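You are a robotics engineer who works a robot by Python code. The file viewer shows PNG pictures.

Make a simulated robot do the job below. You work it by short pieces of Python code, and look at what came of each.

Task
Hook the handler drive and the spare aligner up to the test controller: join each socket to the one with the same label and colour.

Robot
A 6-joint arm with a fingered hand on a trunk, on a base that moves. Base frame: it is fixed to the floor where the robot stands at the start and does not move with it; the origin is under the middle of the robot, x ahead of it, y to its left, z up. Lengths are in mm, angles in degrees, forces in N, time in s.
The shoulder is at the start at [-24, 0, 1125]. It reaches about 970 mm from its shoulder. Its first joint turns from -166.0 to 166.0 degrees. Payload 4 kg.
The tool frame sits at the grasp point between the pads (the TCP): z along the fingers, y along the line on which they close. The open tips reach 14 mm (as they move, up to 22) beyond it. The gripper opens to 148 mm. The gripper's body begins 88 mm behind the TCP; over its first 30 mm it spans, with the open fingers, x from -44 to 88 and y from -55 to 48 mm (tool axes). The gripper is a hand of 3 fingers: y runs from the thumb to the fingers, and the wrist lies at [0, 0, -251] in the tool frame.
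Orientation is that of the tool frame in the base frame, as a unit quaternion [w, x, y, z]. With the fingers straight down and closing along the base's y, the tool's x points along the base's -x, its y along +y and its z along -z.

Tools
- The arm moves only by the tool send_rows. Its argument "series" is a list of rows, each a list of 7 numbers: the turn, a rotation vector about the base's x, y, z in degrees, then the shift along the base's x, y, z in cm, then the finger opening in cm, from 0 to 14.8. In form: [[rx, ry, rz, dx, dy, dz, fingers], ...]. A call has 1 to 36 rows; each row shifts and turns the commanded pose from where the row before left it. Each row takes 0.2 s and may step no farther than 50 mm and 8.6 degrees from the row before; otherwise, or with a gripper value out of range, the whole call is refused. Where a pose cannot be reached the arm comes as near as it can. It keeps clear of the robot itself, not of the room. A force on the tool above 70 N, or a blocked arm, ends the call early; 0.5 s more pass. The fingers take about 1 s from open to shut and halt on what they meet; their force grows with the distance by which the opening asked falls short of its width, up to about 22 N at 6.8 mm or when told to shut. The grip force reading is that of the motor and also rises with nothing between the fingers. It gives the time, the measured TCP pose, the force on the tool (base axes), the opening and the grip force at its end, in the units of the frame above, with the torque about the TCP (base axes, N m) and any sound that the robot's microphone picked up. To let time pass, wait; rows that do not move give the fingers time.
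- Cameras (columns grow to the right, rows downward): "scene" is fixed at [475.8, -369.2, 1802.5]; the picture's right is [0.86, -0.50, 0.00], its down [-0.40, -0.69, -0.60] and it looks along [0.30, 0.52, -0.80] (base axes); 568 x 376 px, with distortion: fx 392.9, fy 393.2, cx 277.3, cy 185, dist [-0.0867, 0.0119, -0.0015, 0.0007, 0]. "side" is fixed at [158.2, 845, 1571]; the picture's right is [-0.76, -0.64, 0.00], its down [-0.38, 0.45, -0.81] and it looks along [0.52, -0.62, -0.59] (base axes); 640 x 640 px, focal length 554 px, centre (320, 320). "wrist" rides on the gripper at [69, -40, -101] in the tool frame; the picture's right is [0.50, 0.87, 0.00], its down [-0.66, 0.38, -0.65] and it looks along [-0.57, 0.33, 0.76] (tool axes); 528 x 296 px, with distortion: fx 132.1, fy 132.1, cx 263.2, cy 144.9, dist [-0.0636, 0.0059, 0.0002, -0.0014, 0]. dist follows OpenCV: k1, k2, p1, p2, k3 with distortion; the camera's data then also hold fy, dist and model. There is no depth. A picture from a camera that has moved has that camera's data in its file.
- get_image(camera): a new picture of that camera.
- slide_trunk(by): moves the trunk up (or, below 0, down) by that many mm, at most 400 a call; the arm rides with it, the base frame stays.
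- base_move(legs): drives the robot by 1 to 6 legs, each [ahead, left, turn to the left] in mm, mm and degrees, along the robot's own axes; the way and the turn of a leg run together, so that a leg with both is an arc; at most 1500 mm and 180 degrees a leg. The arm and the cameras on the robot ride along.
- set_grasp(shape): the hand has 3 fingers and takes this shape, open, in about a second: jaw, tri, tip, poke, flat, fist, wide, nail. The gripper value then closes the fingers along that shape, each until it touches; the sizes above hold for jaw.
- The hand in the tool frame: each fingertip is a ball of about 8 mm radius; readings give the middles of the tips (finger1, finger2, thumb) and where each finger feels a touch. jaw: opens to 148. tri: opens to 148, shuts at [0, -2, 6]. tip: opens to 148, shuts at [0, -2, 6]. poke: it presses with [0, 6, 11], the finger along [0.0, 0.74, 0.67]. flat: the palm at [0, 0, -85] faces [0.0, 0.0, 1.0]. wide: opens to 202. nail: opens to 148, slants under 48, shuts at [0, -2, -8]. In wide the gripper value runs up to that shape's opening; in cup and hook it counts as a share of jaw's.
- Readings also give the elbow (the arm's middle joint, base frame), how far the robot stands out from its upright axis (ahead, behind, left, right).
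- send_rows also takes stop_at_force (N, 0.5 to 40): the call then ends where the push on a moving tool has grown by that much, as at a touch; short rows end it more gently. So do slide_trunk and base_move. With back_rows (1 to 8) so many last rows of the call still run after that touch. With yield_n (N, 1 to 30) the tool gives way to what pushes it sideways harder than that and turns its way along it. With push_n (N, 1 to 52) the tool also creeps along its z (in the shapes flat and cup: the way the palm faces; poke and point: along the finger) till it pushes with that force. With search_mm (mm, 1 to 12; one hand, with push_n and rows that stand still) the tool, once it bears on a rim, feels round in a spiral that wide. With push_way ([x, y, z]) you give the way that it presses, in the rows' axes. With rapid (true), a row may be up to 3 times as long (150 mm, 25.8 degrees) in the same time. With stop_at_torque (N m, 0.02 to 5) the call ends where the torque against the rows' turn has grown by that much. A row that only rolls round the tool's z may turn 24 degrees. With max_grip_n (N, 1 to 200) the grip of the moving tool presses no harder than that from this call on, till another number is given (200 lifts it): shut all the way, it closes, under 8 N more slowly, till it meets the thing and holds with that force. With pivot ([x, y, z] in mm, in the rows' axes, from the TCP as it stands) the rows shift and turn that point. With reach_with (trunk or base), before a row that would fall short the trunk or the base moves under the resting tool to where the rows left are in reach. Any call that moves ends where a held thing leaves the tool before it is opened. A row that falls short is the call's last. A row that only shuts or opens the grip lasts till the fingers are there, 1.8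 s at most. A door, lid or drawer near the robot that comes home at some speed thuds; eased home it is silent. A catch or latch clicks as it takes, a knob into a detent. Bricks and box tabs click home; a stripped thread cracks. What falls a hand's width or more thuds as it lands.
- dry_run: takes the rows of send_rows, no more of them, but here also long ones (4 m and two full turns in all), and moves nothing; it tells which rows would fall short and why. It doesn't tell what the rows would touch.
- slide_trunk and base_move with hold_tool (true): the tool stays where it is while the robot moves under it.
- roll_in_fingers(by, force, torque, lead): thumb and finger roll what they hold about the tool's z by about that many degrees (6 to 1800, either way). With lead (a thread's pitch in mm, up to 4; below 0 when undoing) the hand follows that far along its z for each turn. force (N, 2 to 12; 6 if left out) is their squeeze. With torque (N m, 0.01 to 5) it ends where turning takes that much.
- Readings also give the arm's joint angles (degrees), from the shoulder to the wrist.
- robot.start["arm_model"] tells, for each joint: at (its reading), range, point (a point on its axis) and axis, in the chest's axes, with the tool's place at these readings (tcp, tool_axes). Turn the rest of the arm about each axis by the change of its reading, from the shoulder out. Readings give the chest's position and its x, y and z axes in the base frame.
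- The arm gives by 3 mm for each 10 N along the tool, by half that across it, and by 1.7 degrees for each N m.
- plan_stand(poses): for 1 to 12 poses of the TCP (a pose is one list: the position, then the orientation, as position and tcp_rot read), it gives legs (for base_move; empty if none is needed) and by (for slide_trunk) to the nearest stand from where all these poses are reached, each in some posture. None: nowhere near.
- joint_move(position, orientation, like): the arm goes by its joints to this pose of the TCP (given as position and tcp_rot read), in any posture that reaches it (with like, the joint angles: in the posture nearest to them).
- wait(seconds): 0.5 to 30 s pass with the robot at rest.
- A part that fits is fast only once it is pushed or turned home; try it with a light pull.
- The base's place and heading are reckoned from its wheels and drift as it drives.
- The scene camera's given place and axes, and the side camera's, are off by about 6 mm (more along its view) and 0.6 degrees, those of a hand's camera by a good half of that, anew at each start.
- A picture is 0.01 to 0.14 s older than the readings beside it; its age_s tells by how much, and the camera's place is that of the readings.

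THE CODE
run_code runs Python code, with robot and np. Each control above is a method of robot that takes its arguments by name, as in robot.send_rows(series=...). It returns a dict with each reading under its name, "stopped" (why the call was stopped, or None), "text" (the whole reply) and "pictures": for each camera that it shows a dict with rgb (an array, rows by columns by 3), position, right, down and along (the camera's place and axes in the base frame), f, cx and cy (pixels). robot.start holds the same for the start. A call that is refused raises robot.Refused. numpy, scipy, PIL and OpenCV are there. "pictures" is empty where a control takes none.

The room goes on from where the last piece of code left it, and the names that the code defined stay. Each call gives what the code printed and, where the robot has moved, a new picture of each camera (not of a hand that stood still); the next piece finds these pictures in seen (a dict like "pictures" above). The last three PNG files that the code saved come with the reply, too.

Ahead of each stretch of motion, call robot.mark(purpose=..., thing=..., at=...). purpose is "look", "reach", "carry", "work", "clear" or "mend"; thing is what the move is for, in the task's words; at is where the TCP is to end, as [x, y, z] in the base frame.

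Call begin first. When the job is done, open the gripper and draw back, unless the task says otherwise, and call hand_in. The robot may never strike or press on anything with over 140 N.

Request:
begin()

```text
The code runs in /workdir/runs/start0.
time: 0.0
position: [427.3, -154.6, 1240.8]
tcp_rot: [0.001, 0.0, 1.0, -0.001]
contact_force: [0.3, -0.2, 0.5]
torque: [0.02, 0.0, -0.01]
finger_gap: 147.7
grasp_force: 0.0
shape: jaw
fingertips: [[71.1, 40.2, 6.0], [-70.7, 41.2, 6.3], [-0.1, -82.1, 6.5]]
joint angles: [21.1, 7.1, 0.0, 79.9, 2.8, 85.8, -111.2]
elbow: [101.6, -30.4, 1479.5]
trunk travel left (down, up): [-275.0, 42.0]
robot x, y, heading: [-2.2, -2.6, 0.1]
stands out: [509.0, 278.0, 345.0, 260.0]
chest position: [-53.4, 0.1, 1130.5]
chest axes: [[0.9912, 0.0, -0.1322], [0.0, 1.0, 0.0], [0.1322, 0.0, 0.9912]]
at 0 s; pictures: scene, wrist, side
```

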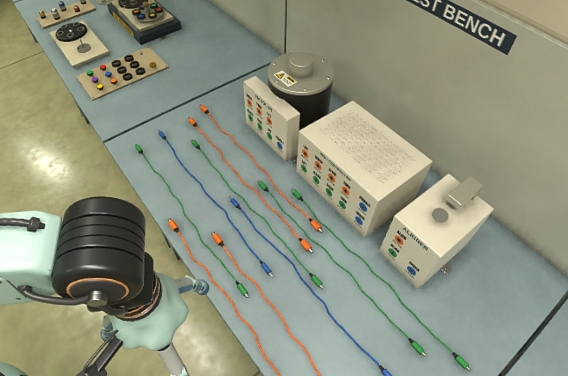

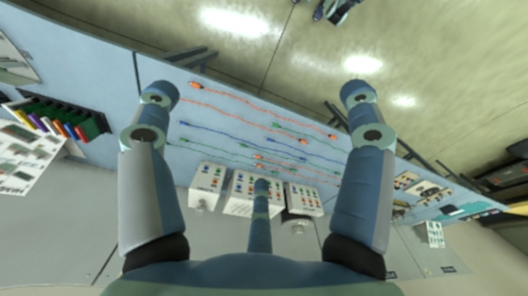

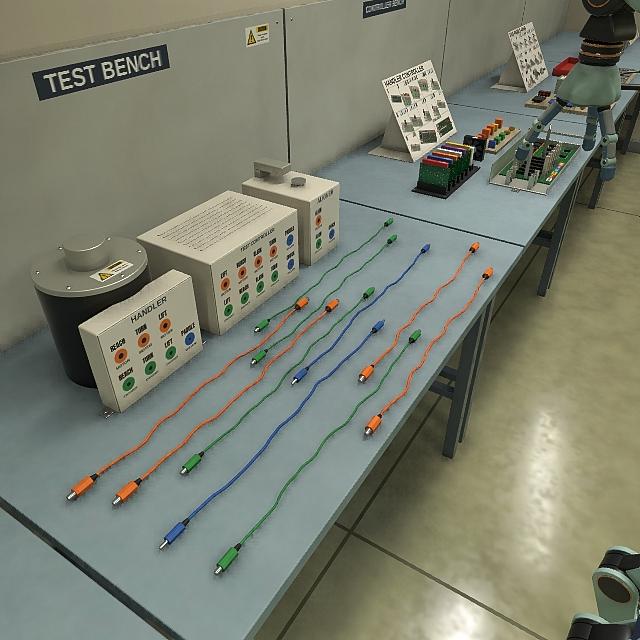

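```python
from PIL import Image
import cv2, json
print(robot.start.keys())
print({k:v for k,v in robot.start.items() if k not in('pictures',)})
P=robot.start['pictures']
for k,v in P.items():
    print(k,{a:b for a,b in v.items() if a!='rgb'}, v['rgb'].shape)
def crop(img,box,s,name):
    im=Image.fromarray(img).crop(box); im=im.resize((int(im.width*s),int(im.height*s)),Image.LANCZOS); im.save(name)
crop(P['side']['rgb'],(60,150,360,430),4,'a.png')
crop(P['scene']['rgb'],(230,60,500,300),4,'b.png')
```

```text
dict_keys(['stopped', 'text', 'time', 'position', 'tcp_rot', 'contact_force', 'torque', 'finger_gap', 'grasp_force', 'shape', 'fingertips', 'joint angles', 'elbow', 'trunk travel left (down, up)', 'robot x, y, heading', 'stands out', 'chest position', 'chest axes', 'pictures', 'arm_model'])
{'stopped': None, 'text': 'time: 0.0\nposition: [427.3, -154.6, 1240.8]\ntcp_rot: [0.001, 0.0, 1.0, -0.001]\ncontact_force: [0.3, -0.2, 0.5]\ntorque: [0.02, 0.0, -0.01]\nfinger_gap: 147.7\ngrasp_force: 0.0\nshape: jaw\nfingertips: [[71.1, 40.2, 6.0], [-70.7, 41.2, 6.3], [-0.1, -82.1, 6.5]]\njoint angles: [21.1, 7.1, 0.0, 79.9, 2.8, 85.8, -111.2]\nelbow: [101.6, -30.4, 1479.5]\ntrunk travel left (down, up): [-275.0, 42.0]\nrobot x, y, heading: [-2.2, -2.6, 0.1]\nstands out: [509.0, 278.0, 345.0, 260.0]\nchest position: [-53.4, 0.1, 1130.5]\nchest axes: [[0.9912, 0.0, -0.1322], [0.0, 1.0, 0.0], [0.1322, 0.0, 0.9912]]', 'time': 0.0, 'position': [427.3, -154.6, 1240.8], 'tcp_rot': [0.001, 0.0, 1.0, -0.001], 'contact_force': [0.3, -0.2, 0.5], 'torque': [0.02, 0.0, -0.01], 'finger_gap': 147.7, 'grasp_force': 0.0, 'shape': 'jaw', 'fingertips': [[71.1, 40.2, 6.0], [-70.7, 41.2, 6.3], [-0.1, -82.1, 6.5]], 'joint angles': [21.1, 7.1, 0.0, 79.9, 2.8, 85.8, -111.2], 'elbow': [101.6, -30.4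, 1479.5], 'trunk travel left (down, up)': [-275.0, 42.0], 'robot x, y, heading': [-2.2, -2.6, 0.1], 'stands out': [509.0, 278.0, 345.0, 260.0], 'chest position': [-53.4, 0.1, 1130.5], 'chest axes': [[0.9912, 0.0, -0.1322], [0.0, 1.0, 0.0], [0.1322, 0.0, 0.9912]], 'arm_model': {'at': [21.14, 7.11, 0.0, 79.95, 2.76, 85.81, -111.18], 'range': [[-164.0, 164.0], [-84.0, 118.0], [0.0, 0.0], [2.0, 147.0], [-164.0, 164.0], [-115.0, 115.0], [-172.0, 172.0]], 'point': [[30.0, 0.0, -167.5], [30.0, 0.0, 0.0], [43.0, -5.0, 111.5], [108.4, -30.3, 366.8], [209.6, -69.5, 410.5], [428.5, -154.1, 422.5], [437.8, -154.1, 353.2]], 'axis': [[0.0, 0.0, -1.0], [0.3607, 0.9327, 0.0], [0.0, 0.0, 0.0], [0.3607, 0.9327, 0.0], [0.9314, -0.3603, 0.0514], [0.358, 0.9325, 0.0481], [0.1331, 0.0, -0.9911]], 'slides': [False, False, False, False, False, False, False], 'tcp': [461.9, -154.1, 174.1], 'tool_axes': [[-0.9911, -0.0001, -0.1331], [-0.0001, 1.0, 0.0], [0.1331, 0.0, -0.9911]]}}
scene {'position': array([ 475.8, -369.2, 1802.5]), 'right': array([ 0.8639, -0.5037,  0.    ]), 'down': array([-0.4033, -0.6918, -0.599 ]), 'along': array([ 0.3017,  0.5174, -0.8008]), 'f': 392.9, 'cx': 277.3, 'cy': 185.0, 'fy': 393.2, 'dist': array([-0.0867,  0.0119, -0.0015,  0.0007,  0.    ]), 'model': 'radial', 'age_s': 0.102} (376, 568, 3)
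wrist {'position': array([ 358.2, -194.8, 1341.4]), 'right': array([-5.003e-01,  8.659e-01,  7.000e-04]), 'down': array([0.6545, 0.3777, 0.6549]), 'along': array([ 0.5668,  0.3281, -0.7557]), 'f': 132.1, 'cx': 263.2, 'cy': 144.9, 'fy': 132.1, 'dist': array([-0.0636,  0.0059,  0.0002, -0.0014,  0.    ]), 'model': 'radial', 'age_s': 0.035} (296, 528, 3)
side {'position': array([ 158.2,  845. , 1571. ]), 'right': array([-0.7644, -0.6448,  0.    ]), 'down': array([-0.381 ,  0.4517, -0.8067]), 'along': array([ 0.5202, -0.6166, -0.5909]), 'f': 553.7, 'cx': 320.0, 'cy': 320.0, 'age_s': 0.084} (640, 640, 3)
at 0 s; pictures: a.png, b.png
```

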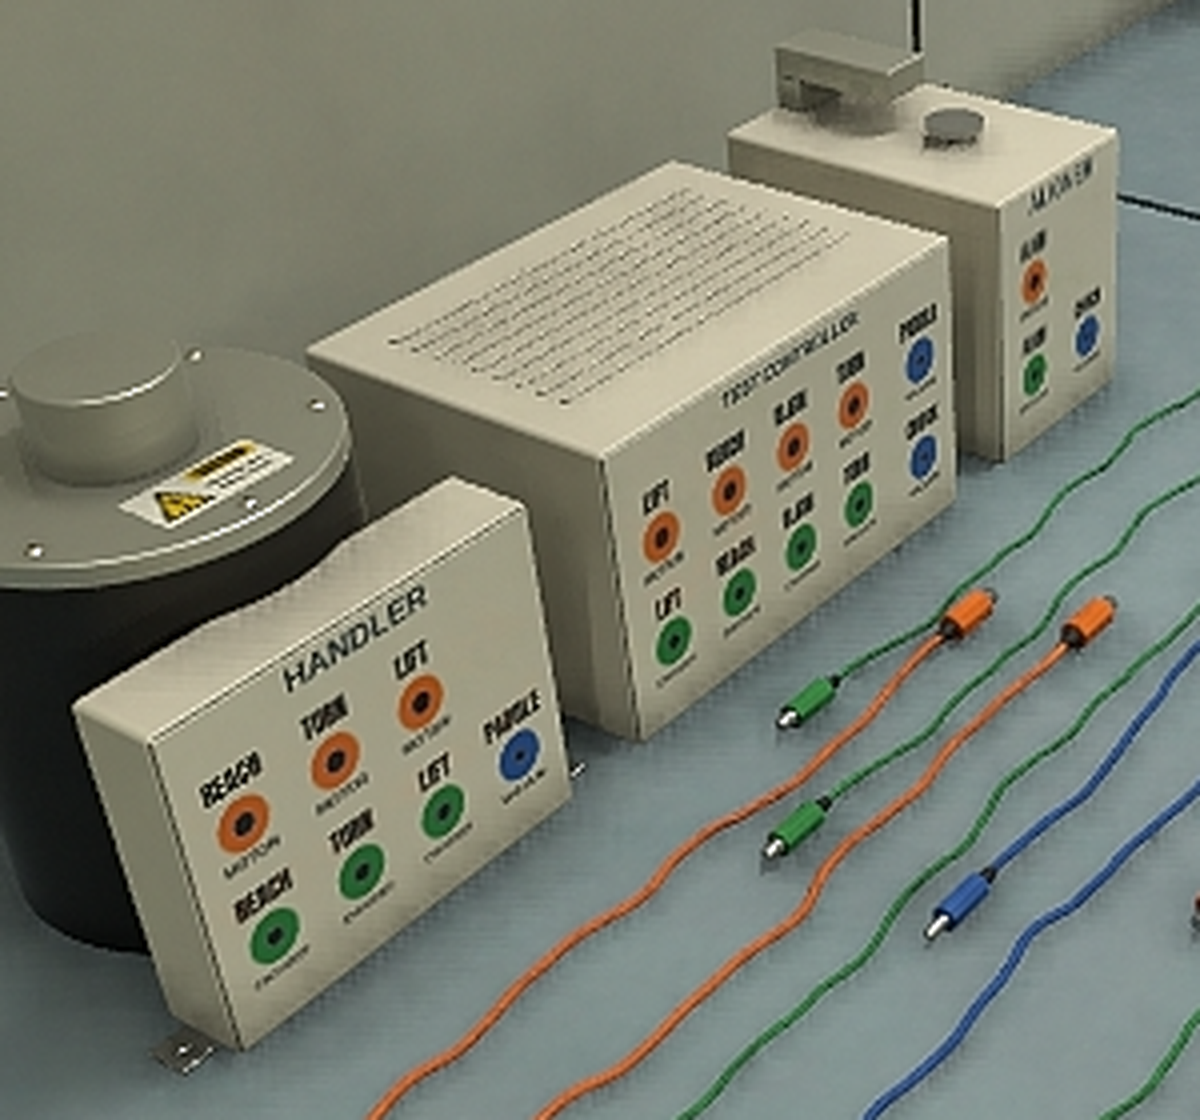

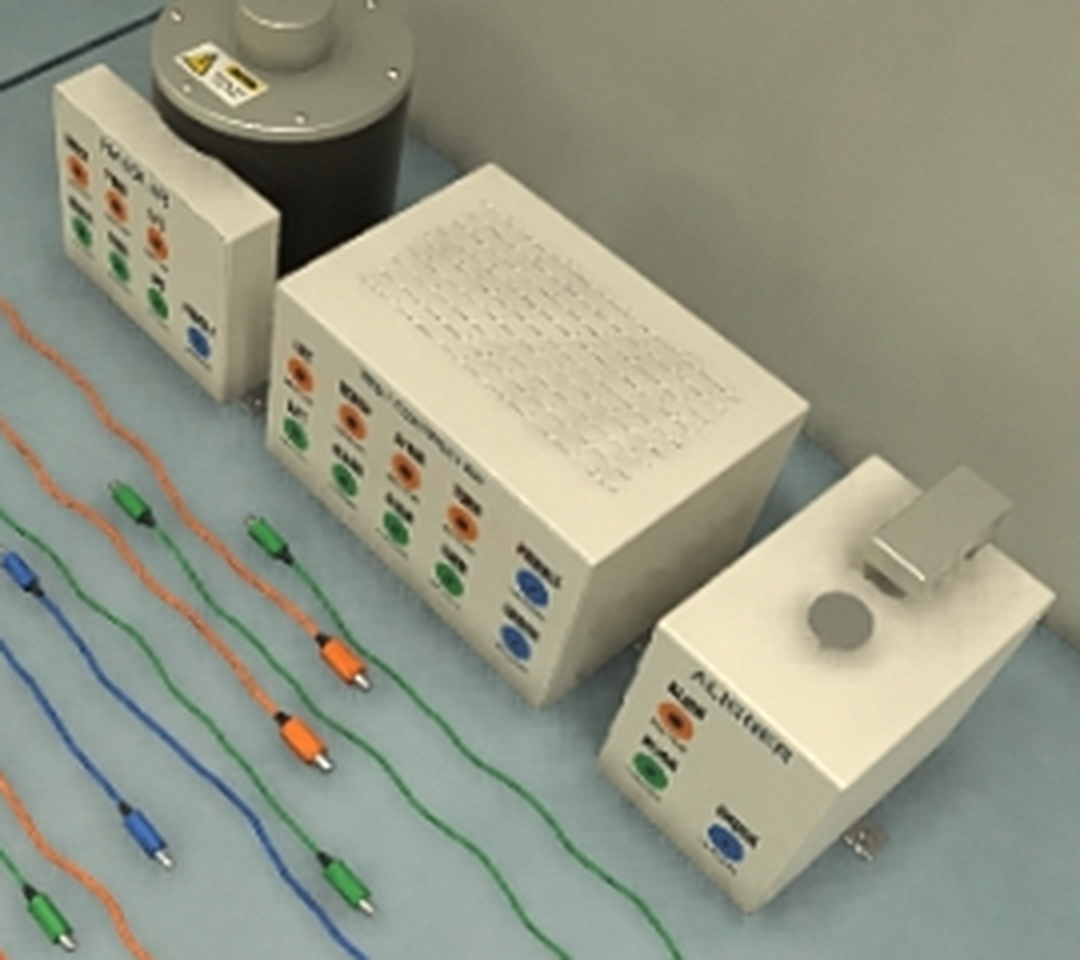

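```python
def avgimg(cam,n=8):
    L=[]
    for i in range(n):
        r=robot.get_image(camera=cam); p=r['pictures'][cam]; L.append(p['rgb'].astype(float))
    q=dict(p); q['rgb']=np.mean(L,0).round().astype(np.uint8); 
    return q,np.std(L,0).mean()
S0,s=avgimg('scene');print(s)
D0,s=avgimg('side');print(s)
W0,s=avgimg('wrist');print(s)
crop(D0['rgb'],(200,200,350,330),8,'a.png')
crop(S0['rgb'],(0,0,568,376),2.5,'b.png')
crop(D0['rgb'],(0,150,640,640),2.2,'c.png')
```

```text
0.7301116305037095
0.6896701754108272
4.729558838999358
at 0 s; pictures: a.png, b.png, c.png
```

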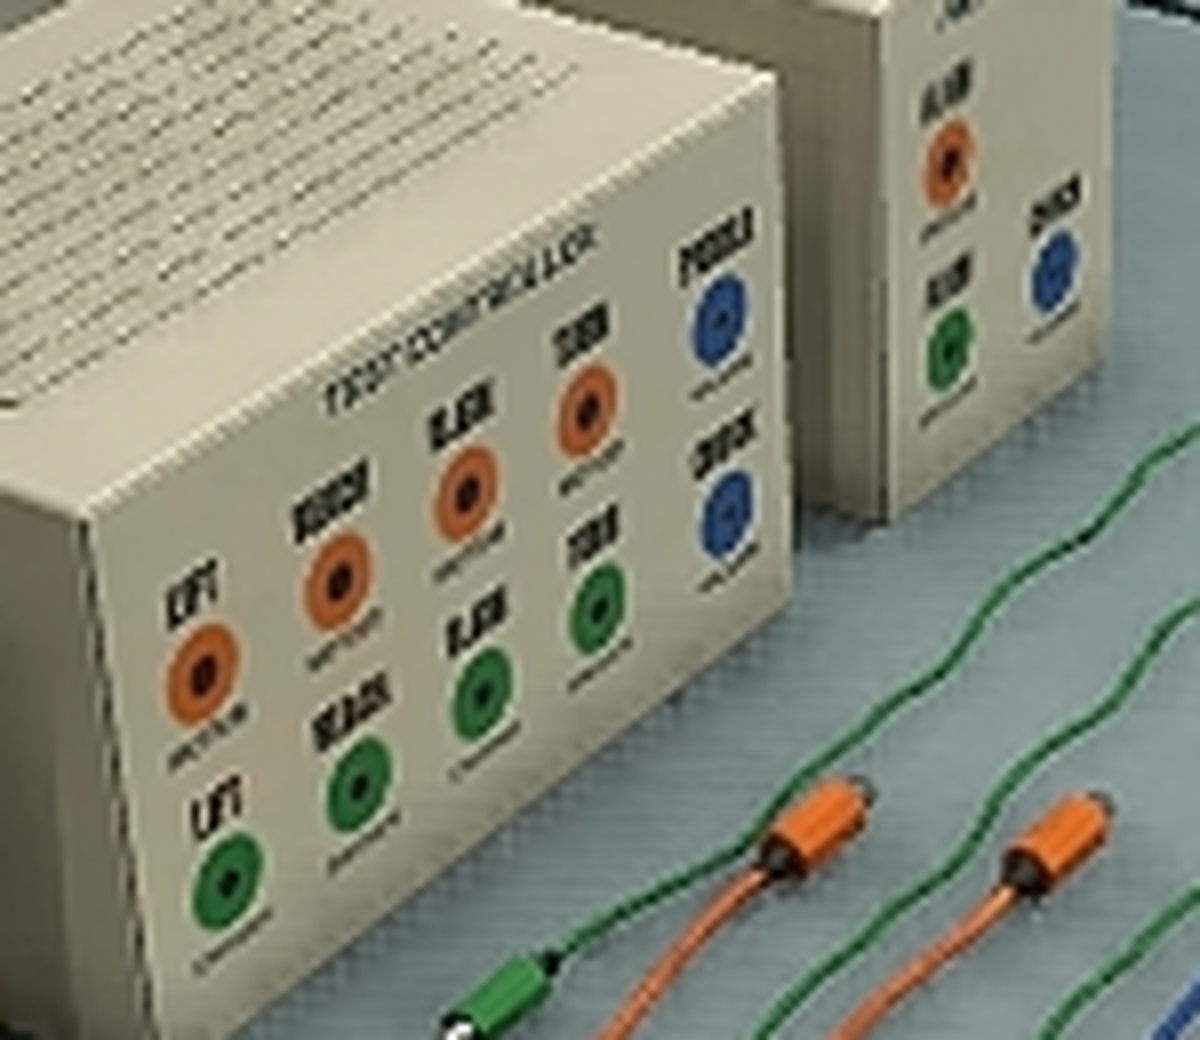

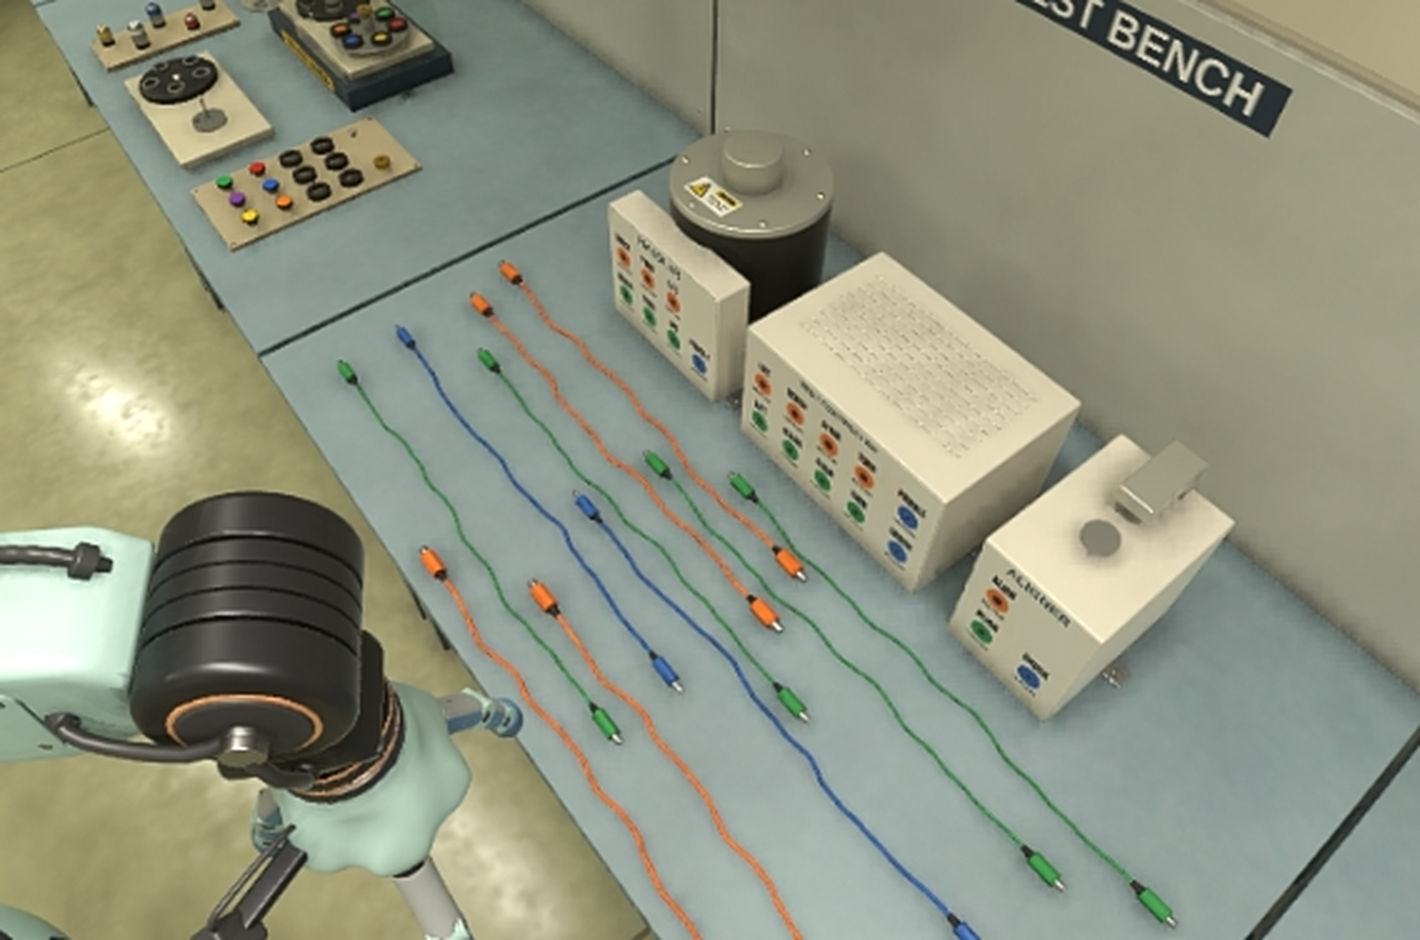

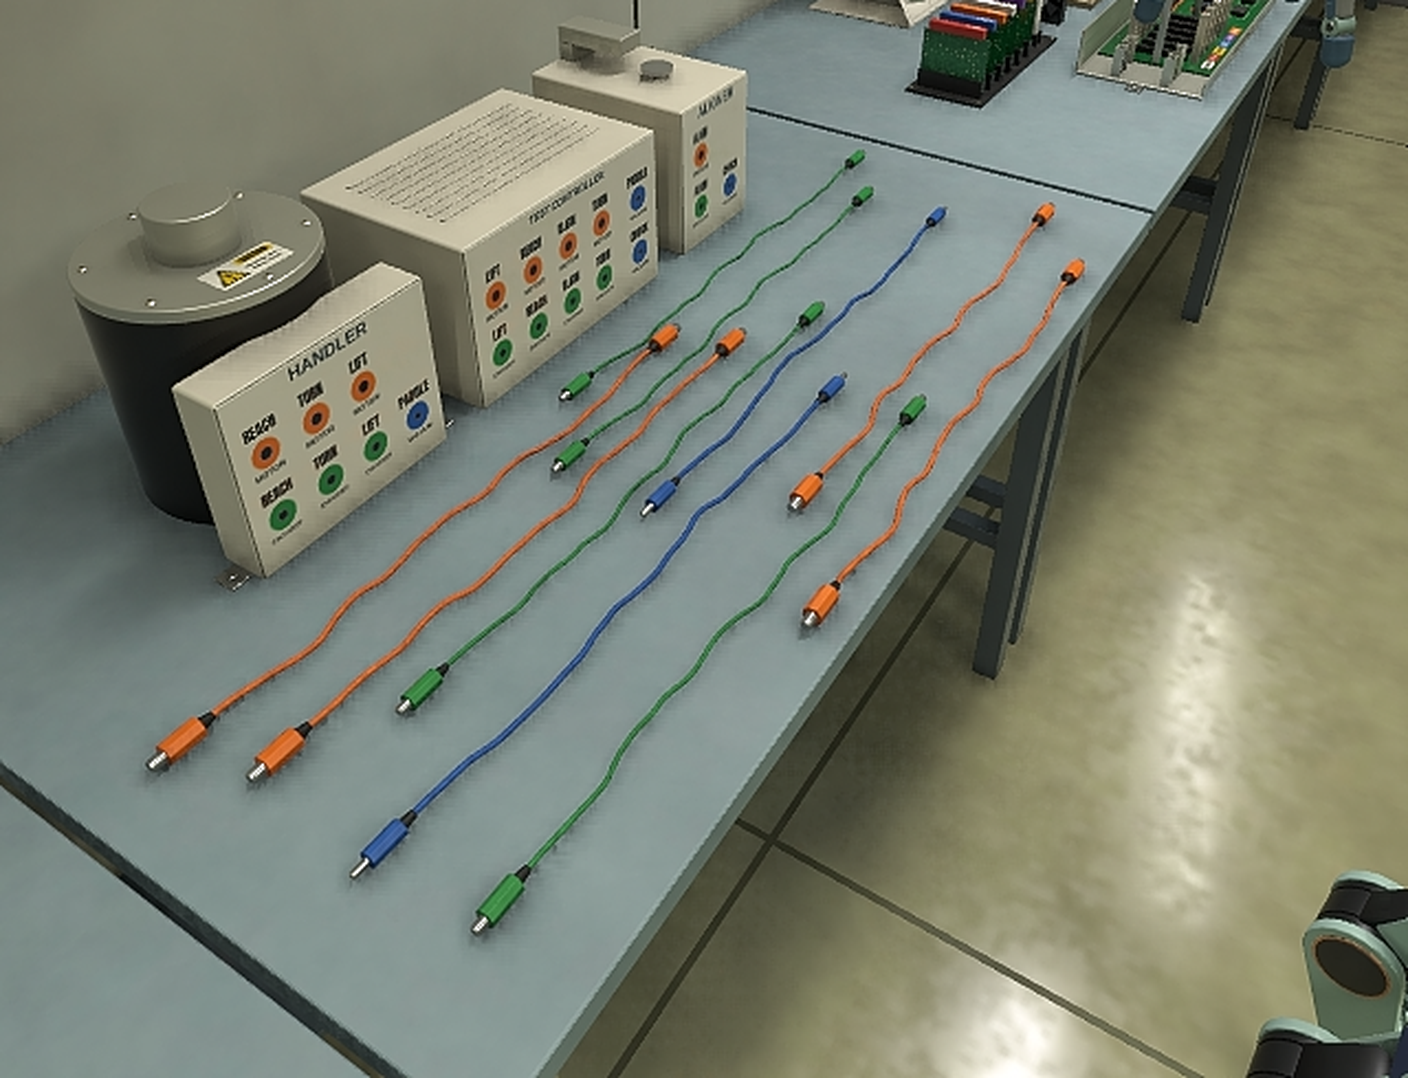

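```python
from scipy.spatial.transform import Rotation as Rot
from scipy.optimize import least_squares
from scipy import ndimage as ndi
def Rc(c): return np.array([c['right'],c['down'],c['along']],float)
def Kd(c):
    K=np.array([[c['f'],0,c['cx']],[0,c.get('fy',c['f']),c['cy']],[0,0,1.]]); d=np.array(c.get('dist',np.zeros(5)),float); return K,d
def proj(c,X):
    X=np.atleast_2d(np.array(X,float)); q=(X-c['position'])@Rc(c).T
    K,d=Kd(c); x=q[:,0]/q[:,2]; y=q[:,1]/q[:,2]; r2=x*x+y*y
    f=1+d[0]*r2+d[1]*r2**2+d[4]*r2**3
    xd=x*f+2*d[2]*x*y+d[3]*(r2+2*x*x); yd=y*f+d[2]*(r2+2*y*y)+2*d[3]*x*y
    return np.c_[K[0,0]*xd+K[0,2],K[1,1]*yd+K[1,2]]
def ray(c,uv):
    K,d=Kd(c); p=cv2.undistortPointsIter(np.array(uv,float).reshape(-1,1,2),K,d,None,None,(cv2.TERM_CRITERIA_COUNT|cv2.TERM_CRITERIA_EPS,100,1e-9)).reshape(-1,2)
    v=np.c_[p,np.ones(len(p))]@Rc(c); v/=np.linalg.norm(v,axis=1)[:,None]
    return v[0] if np.ndim(uv)==1 else v
def tri(obs):
    A=np.zeros((3,3));b=np.zeros(3)
    for c,uv in obs:
        v=ray(c,uv);M=np.eye(3)-np.outer(v,v);A+=M;b+=M@c['position']
    X=np.linalg.solve(A,b)
    return X,[float(np.linalg.norm(np.cross(X-c['position'],ray(c,uv)))) for c,uv in obs]
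def onplane(c,uv,ax,val):
    v=ray(c,uv); t=(val-c['position'][ax])/v[...,ax]; return c['position']+(t[...,None] if np.ndim(t) else t)*v
def cmask(img,col):
    h=cv2.cvtColor(img,cv2.COLOR_RGB2HSV).astype(int); H,S,V=h[...,0],h[...,1],h[...,2]
    if col=='o': return (H<18)&(S>130)&(V>70)
    if col=='g': return (H>45)&(H<80)&(S>105)&(V>35)
    if col=='b': return (H>100)&(H<125)&(S>100)&(V>45)
def centroid(img,uv,col,rad):
    u,v=uv
    x0=int(u-rad-3);y0=int(v-rad-3);n=int(2*rad+7)
    sub=cv2.resize(img[y0:y0+n,x0:x0+n],None,fx=8,fy=8,interpolation=cv2.INTER_CUBIC)
    m=cmask(sub,col); m=ndi.binary_fill_holes(ndi.binary_closing(m,iterations=3))
    l,k=ndi.label(m); 
    i=np.argmax(ndi.sum(m,l,range(1,k+1)))+1
    cy,cx=ndi.center_of_mass(l==i)
    return np.array([x0+(cx+.5)/8-.5,y0+(cy+.5)/8-.5])
# name: colour, scene px (from 2.5x), side px (2.2x, y offset 150)
socks={'H_REACH_o':((624,257),(266,453)),'H_TURN_o':((647,279),(315,418)),'H_LIFT_o':((673,301),(363,386)),
'H_REACH_g':((626,294),(283,516)),'H_TURN_g':((649,316),(330,480)),'H_LIFT_g':((673,340),(375,446)),'H_PADDLE_b':((699,364),(417,414)),
'C_LIFT_o':((763,383),(495,296)),'C_REACH_o':((795,413),(533,270)),'C_ALIGN_o':((828,444),(568,246)),'C_TURN_o':((864,476),(601,222)),'C_PADDLE_b':((908,516),(637,198)),
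'C_LIFT_g':((760,421),(502,352)),'C_REACH_g':((791,449),(538,326)),'C_ALIGN_g':((822,479),(572,301)),'C_TURN_g':((856,511),(604,277)),'C_CHUCK_b':((898,551),(639,251)),
'A_ALIGN_o':((997,601),(700,155)),'A_ALIGN_g':((982,631),(700,206)),'A_CHUCK_b':((1028,677),(729,184))}
SP={}
for k,(a,b) in socks.items():
    a=np.array(a)/2.5; b=np.array(b)/2.2+[0,150]
    a=centroid(S0['rgb'],a,k[-1],5); b=centroid(D0['rgb'],b,k[-1],7)
    SP[k]=(a,b); X,e=tri([(S0,a),(D0,b)]); print(k,a.round(1),b.round(1),X.round(1),np.round(e,1))
```

```text
H_REACH_o [249.2 102.4] [120.3 355.5] [885.  507.8 960.5] [4.1 4.1]
H_TURN_o [258.6 111. ] [143.3 339.7] [891.6 456.7 960.9] [3.8 3.8]
H_LIFT_o [268.9 120.4] [164.6 325.1] [899.3 404.8 959.9] [3.9 3.9]
H_REACH_g [250.  117.4] [128.1 383.5] [884.3 507.8 895.9] [4.5 4.5]
H_TURN_g [259.3 126.2] [149.9 367.5] [891.5 456.3 895.3] [4.4 4.4]
H_LIFT_g [269.2 135.4] [170.3 352.4] [899.1 404.5 894.6] [4.3 4.3]
H_PADDLE_b [279.3 145.1] [189.3 338.4] [906.4 352.7 893.7] [4.4 4.4]
C_LIFT_o [304.7 153.2] [224.8 283.8] [922.3 237.2 958.8] [3.7 3.7]
C_REACH_o [317.6 164.9] [241.8 272.2] [930.2 182.5 958.1] [3.5 3.5]
C_ALIGN_o [331.1 177.5] [257.8 261.2] [937.8 127.4 957.4] [3.7 3.7]
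C_TURN_o [345.3 190.5] [272.8 250.9] [945.6  72.3 956.9] [3.5 3.5]
C_PADDLE_b [362.7 206.6] [289.5 239.6] [954.4   7.5 956.4] [3.5 3.5]
C_LIFT_g [303.3 167.9] [227.9 309.8] [921.9 237.  893.5] [4.2 4.2]
C_REACH_g [315.8 179.6] [244.3 297.7] [930.2 181.7 892.5] [4.1 4.1]
C_ALIGN_g [328.6 191.8] [259.8 286.2] [937.7 126.7 892.1] [4.2 4.2]
C_TURN_g [341.8 204.4] [274.3 275.6] [945.   72.2 891.8] [4. 4.]
C_CHUCK_b [358.5 220.1] [290.4 263.8] [954.4   7.  890.8] [3.8 3.8]
A_ALIGN_o [398.6 239.8] [318. 220.] [ 971.8 -115.8  955.1] [3.4 3.4]
A_ALIGN_g [392.2 252.3] [318.1 243.1] [ 971.4 -116.4  890. ] [3.9 3.9]
A_CHUCK_b [411.  270.2] [331.2 233.5] [ 980.5 -180.4  889. ] [3.8 3.8]
at 0 s; pictures: none, as the robot has not moved
```

```python
plugs={'o1L':((510,272),(183,738)),'o1R':((790,564),(665,337)),
'o2L':((480,304),(281,750)),'o2R':((764,612),(731,342)),
'g1L':((742,486),(577,384)),'g1R':((1154,905),(855,159)),
'g2L':((656,464),(570,454)),'g2R':((1044,868),(864,196)),
'g3L':((487,360),(421,688)),'g3R':((792,702),(812,314)),
'b1L':((587,506),(660,495)),'b1R':(None,(936,215)),
'b2L':((404,337),(384,843)),'b2R':((666,671),(832,388)),
'o3L':((543,597),(805,490)),'o3R':(None,(1044,213)),
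'g4L':((346,372),(501,900)),'g4R':((605,723),(914,408)),
'o4L':((432,562),(821,603)),'o4R':(None,(1074,270))}
PP={}
for k,(a,b) in plugs.items():
    b=np.array(b)/2.2+[0,150]
    if a is not None:
        a=np.array(a)/2.5
        X,e=tri([(S0,a),(D0,b)]); print(k,X.round(1),np.round(e,1))
    PP[k]=(a,b)
corn={'Ctfl':((749,326),(464,250)),'Ctfr':((945,503),(655,130)),'Cbfr':((917,589),(657,275)),'Cbfl':((742,419),(482,407)),'Ctbl':((883,253),(300,193)),'Ctbr':((1080,405),(503,89)),
'Atfl':((988,538),(682,113)),'Atfr':((1103,642),(747,70)),'Abfr':((1044,719),(746,208)),'Abfl':((949,629),(682,254)),
'Htfl':((609,208),(214,405)),'Htfr':((718,301),(421,277)),'Hbfr':((718,401),(445,435)),'Hbfl':((614,306),(265,577))}
for k,(a,b) in corn.items():
    X,e=tri([(S0,np.array(a)/2.5-.3),(D0,np.array(b)/2.2+[0,150]-.27)]); print(k,X.round(1),np.round(e,1))
crop(D0['rgb'],(50,440,270,600),6,'a.png')
crop(S0['rgb'],(280,180,490,376),6,'b.png')
crop(W0['rgb'],(0,0,528,296),2.6,'c.png')
```

```text
o1L [781.7 667.5 856.9] [4.7 4.7]
o1R [860.8  70.1 850.3] [4. 4.]
o2L [720.  628.9 857. ] [5. 5.]
o2R [802.3  33.2 850.9] [3.8 3.8]
g1L [871.  188.6 851.5] [4.4 4.4]
g1R [ 953.5 -414.4  842.4] [3.8 3.8]
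g2L [798.9 269.  851.8] [5. 5.]
g2R [ 885.  -332.8  844.4] [2.8 2.8]
g3L [689.1 529.9 854.1] [6.1 6.1]
g3R [772.2 -68.4 847.2] [4. 4.]
b1L [699.5 256.4 850.8] [5.2 5.2]
b2L [608.2 626.5 854. ] [6.1 6.1]
b2R [677.3  27.4 848.3] [4.7 4.7]
o3L [603.6 170.7 853.2] [6.1 6.1]
g4L [519.8 604.3 854.8] [6.4 6.4]
g4R [595.2   6.9 852.2] [5.3 5.3]
o4L [513.2 272.5 855.8] [6.1 6.1]
Ctfl [ 919.7  269.1 1023.4] [2.1 2.1]
Ctfr [ 959.2  -26.9 1020.8] [2.7 2.7]
Cbfr [964.5 -26.7 842.7] [0. 0.]
Cbfl [920.3 274.  852.6] [0.1 0.1]
Ctbl [1126.4  295.9 1019.7] [2.7 2.7]
Ctbr [ 1.1657e+03 -2.0000e-01  1.0182e+03] [2.7 2.7]
Atfl [ 968.7  -79.7 1019.9] [1.6 1.6]
Atfr [ 987.6 -217.5 1020.1] [2.6 2.6]
Abfr [ 985.6 -217.1  841.8] [1.2 1.2]
Abfl [969.9 -81.8 840.5] [4.5 4.5]
Htfl [ 883.3  535.3 1022.6] [6. 6.]
Htfr [ 912.2  322.2 1022.6] [3.4 3.4]
Hbfr [915.8 321.  846.8] [3.5 3.5]
Hbfl [879.4 538.2 851.4] [4.5 4.5]
at 0 s; pictures: a.png, b.png, c.png
```

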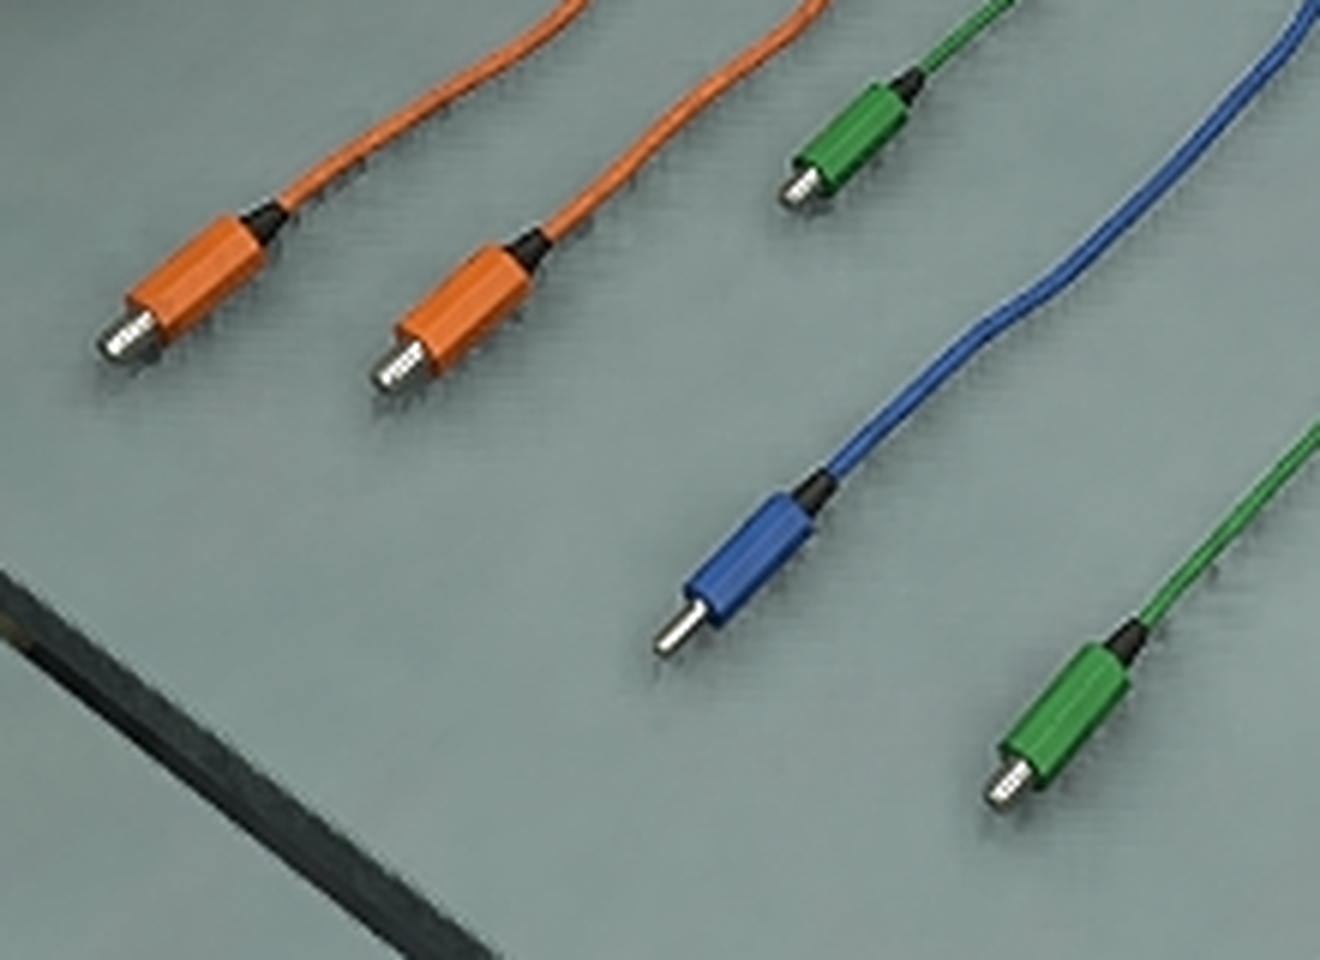

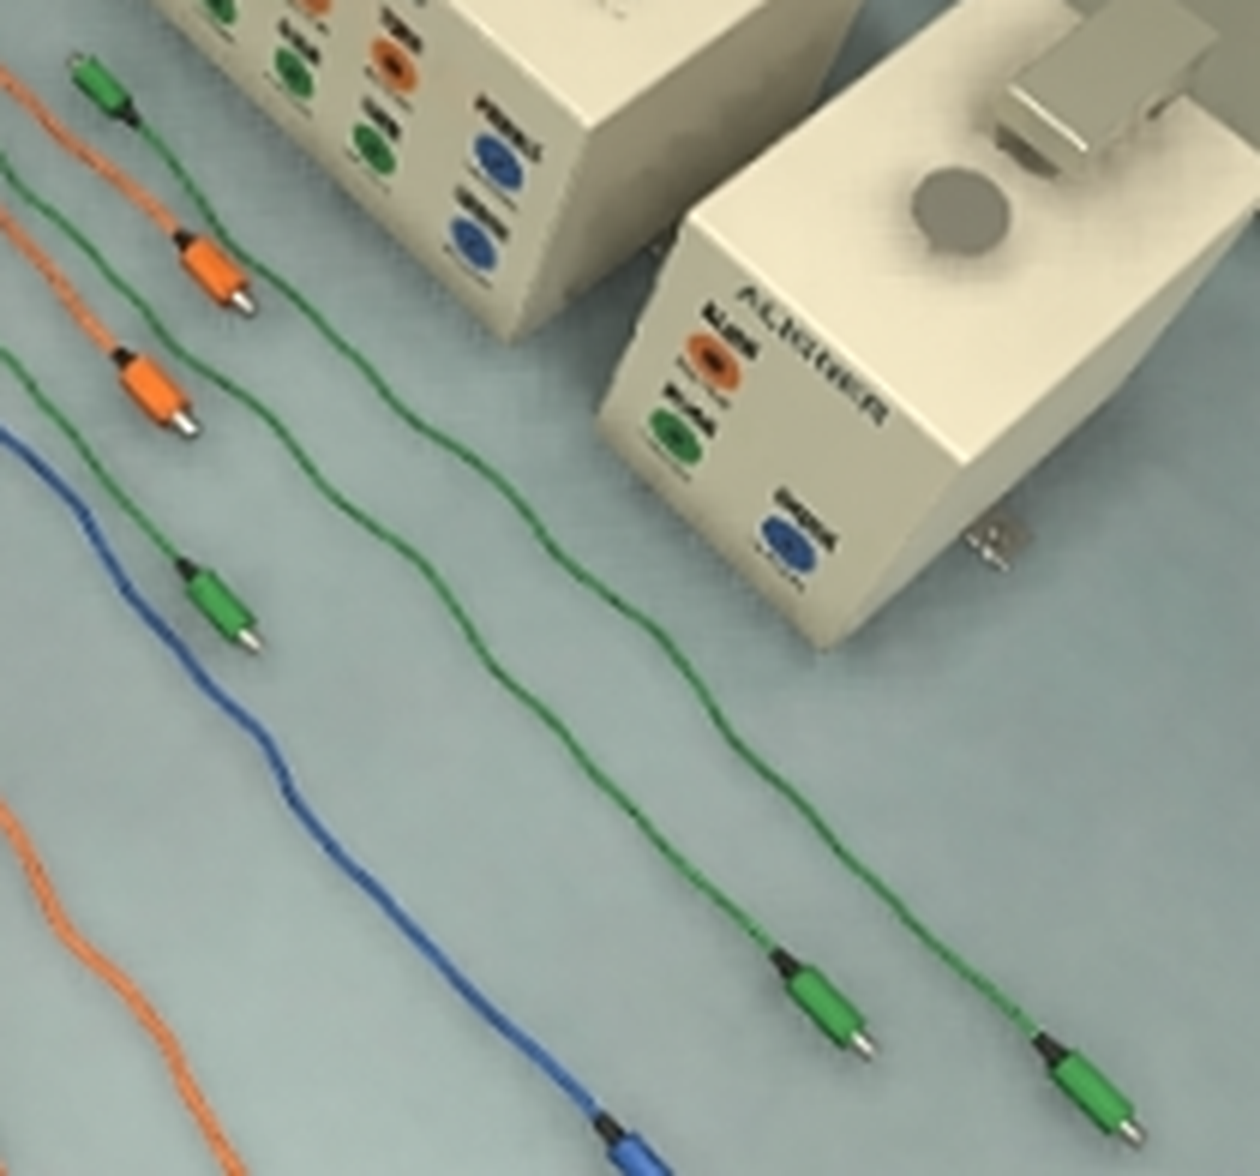

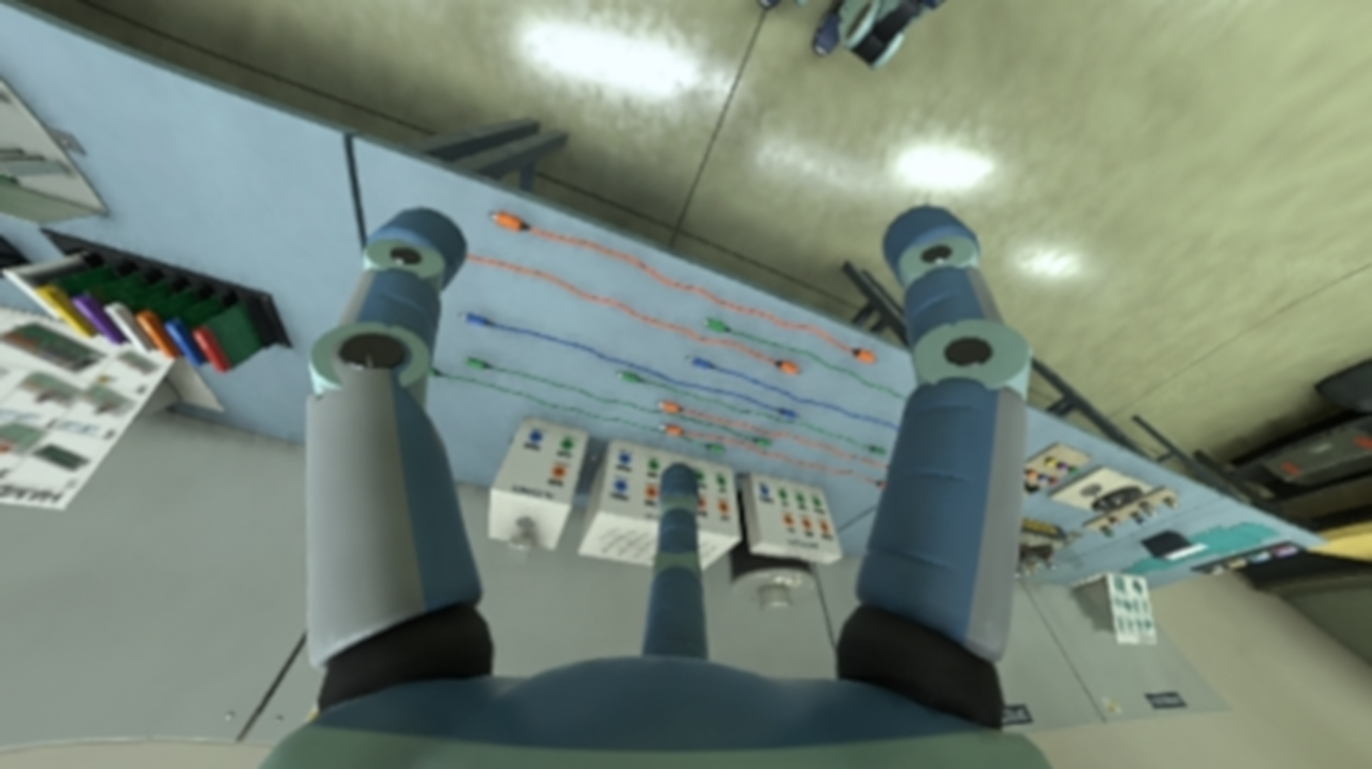

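```python
np.set_printoptions(suppress=True,precision=2,linewidth=160)
def sd(x,y): return np.array([50+x/6-.42,440+y/6-.42])
for nm,pts,z in [('o1L',[(108,350),(146,320),(249,236),(285,207)],857),('b2L',[(660,650),(702,610),(798,511),(833,474)],854),('g4L',[(995,798),(1020,770),(1112,660),(1143,624)],855)]:
    X=np.array([onplane(D0,sd(*p),2,z) for p in pts]); print(nm,np.linalg.norm(np.diff(X,axis=0),axis=1))
for nm,a,b,z in [('o',(170,260),(213,307),857),('b',(730,547),(765,580),854),('g',(1047,692),(1085,735),855)]:
    X=np.array([onplane(D0,sd(*p),2,z) for p in (a,b)]); d=X[1]-X[0]; print(nm,d@[.99,.141,0])
# bench edge
for p in [(1152,211),(542,1075)]:
    X=onplane(D0,np.array(p)/2.2+[0,150],2,845);print('edge',X,X@[.99,.141,0],X@[-.141,.99,0])
for p in [(987,678),(1300,125)]:
    X=onplane(D0,np.array(p)/2.2+[0,150],2,0);print('leg',X,X@[.99,.141,0],X@[-.141,.99,0])
print('wheel',onplane(W0,np.array([875,68])/2.6,2,60),onplane(W0,np.array([825,55])/2.6,2,60))
crop(D0['rgb'],(540,500,640,640),6,'a.png')
crop(W0['rgb'],(270,0,400,60),8,'b.png')
crop(D0['rgb'],(490,0,640,200),6,'c.png')
```

```text
o1L [11.03 31.42 11.28]
b2L [12.71 31.55 12.12]
g4L [ 8.08 32.09 11.02]
o -21.378216530682604
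b -13.321161589506739
g -14.188142885126299
edge [ 594.22 -529.24  845.  ] 513.6594142502336 -607.7345119790081
edge [435.22 658.6  845.  ] 523.7285279034896 590.644220171345
leg [ 649.06 -451.26    0.  ] 578.9439457965665 -538.2628853032428
leg [  984.56 -2932.8      0.  ] 561.1916981910683 -3042.299428169902
wheel [ 16.81 249.26  60.  ] [ 74.   104.45  60.  ]
at 0 s; pictures: a.png, b.png, c.png
```

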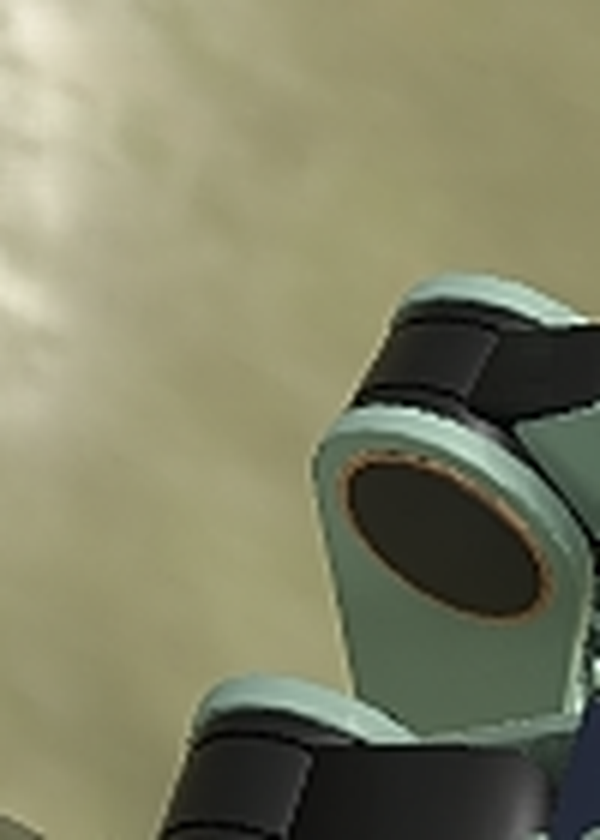

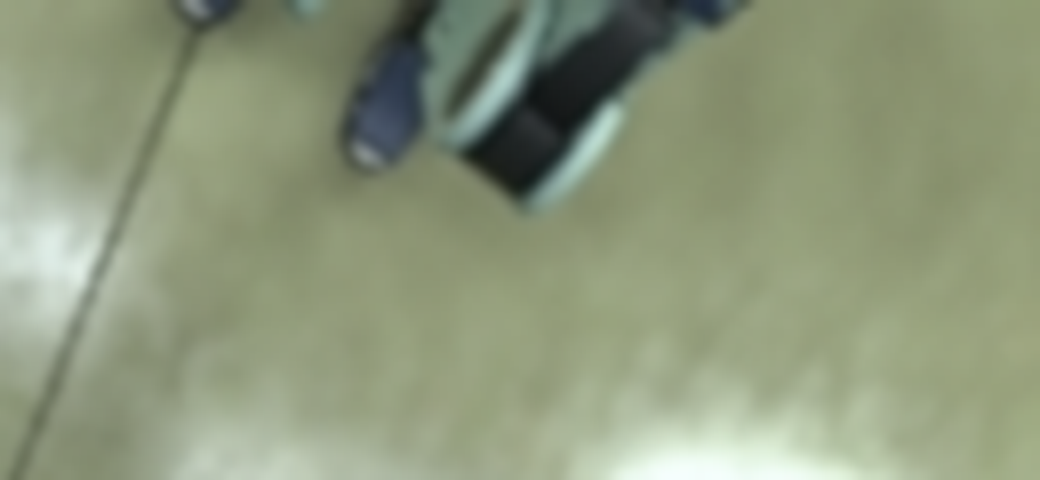

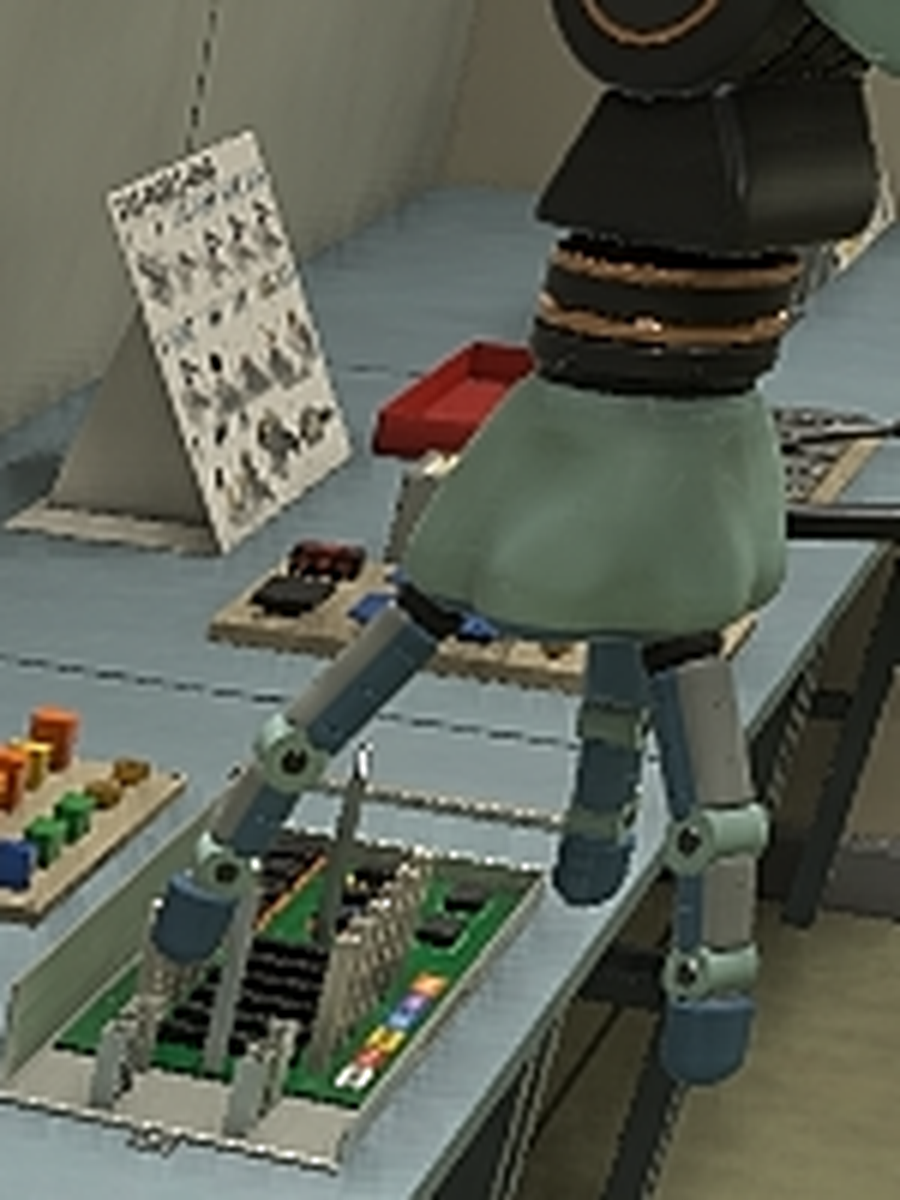

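```python
TH=np.radians(8.1); N=np.array([np.cos(TH),np.sin(TH),0]); T=np.array([-np.sin(TH),np.cos(TH),0]); Z=np.array([0,0,1.])
def B(n,t,z): return n*N+t*T+z*Z
def q2R(q): return Rot.from_quat([q[1],q[2],q[3],q[0]]).as_matrix()
def R2q(R): q=Rot.from_matrix(R).as_quat(); return [float(q[3]),float(q[0]),float(q[1]),float(q[2])]
def Rz(a): return Rot.from_euler('z',a,degrees=True).as_matrix()
def handR(f,tilt,k=0):
    # f plug direction; k=0 thumb in front, k=1 finger1 in front, k=-1 finger2
    f=np.array(f,float);f/=np.linalg.norm(f); s,c=np.sin(np.radians(tilt)),np.cos(np.radians(tilt))
    up=Z-f*(f@Z);up/=np.linalg.norm(up)
    z=s*f-c*up;y=-c*f-s*up;x=np.cross(y,z)
    return np.c_[x,y,z]@Rz(-120*k)
for zz in (350,450,550): print(zz,onplane(D0,[592,575],2,zz),onplane(D0,[575,625],2,zz))
def pose(p,R): return list(map(float,p))+R2q(R)
poses=[pose(B(886,-545,853),handR(-T,48)),pose(B(868,551,853),handR(T,48)),pose(B(546,197,853),handR(T,48)),pose(B(546,-405,853),handR(-T,48)),
 pose(B(920,378,893),handR(N,48)),pose(B(920,378,958),handR(N,48)),pose(B(920,-317,893),handR(N,48)),pose(B(920,0,958),handR(N,48))]
r=robot.plan_stand(poses=poses);print(r)
r=robot.plan_stand(poses=poses[2:]);print(r)
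```

```text
350 [119.16 -75.21 350.  ] [109.01  61.   350.  ]
450 [122.36   0.16 450.  ] [113.04 125.21 450.  ]
550 [125.56  75.52 550.  ] [117.07 189.42 550.  ]
{'stopped': None, 'text': 'legs: None\nby: None', 'legs': None, 'by': None, 'pictures': {}}
{'stopped': None, 'text': 'legs: [[300.0, 75.0, 0.0]]\nby: 0.0', 'legs': [[300.0, 75.0, 0.0]], 'by': 0.0, 'pictures': {}}
at 0 s; pictures: scene, wrist, side
```

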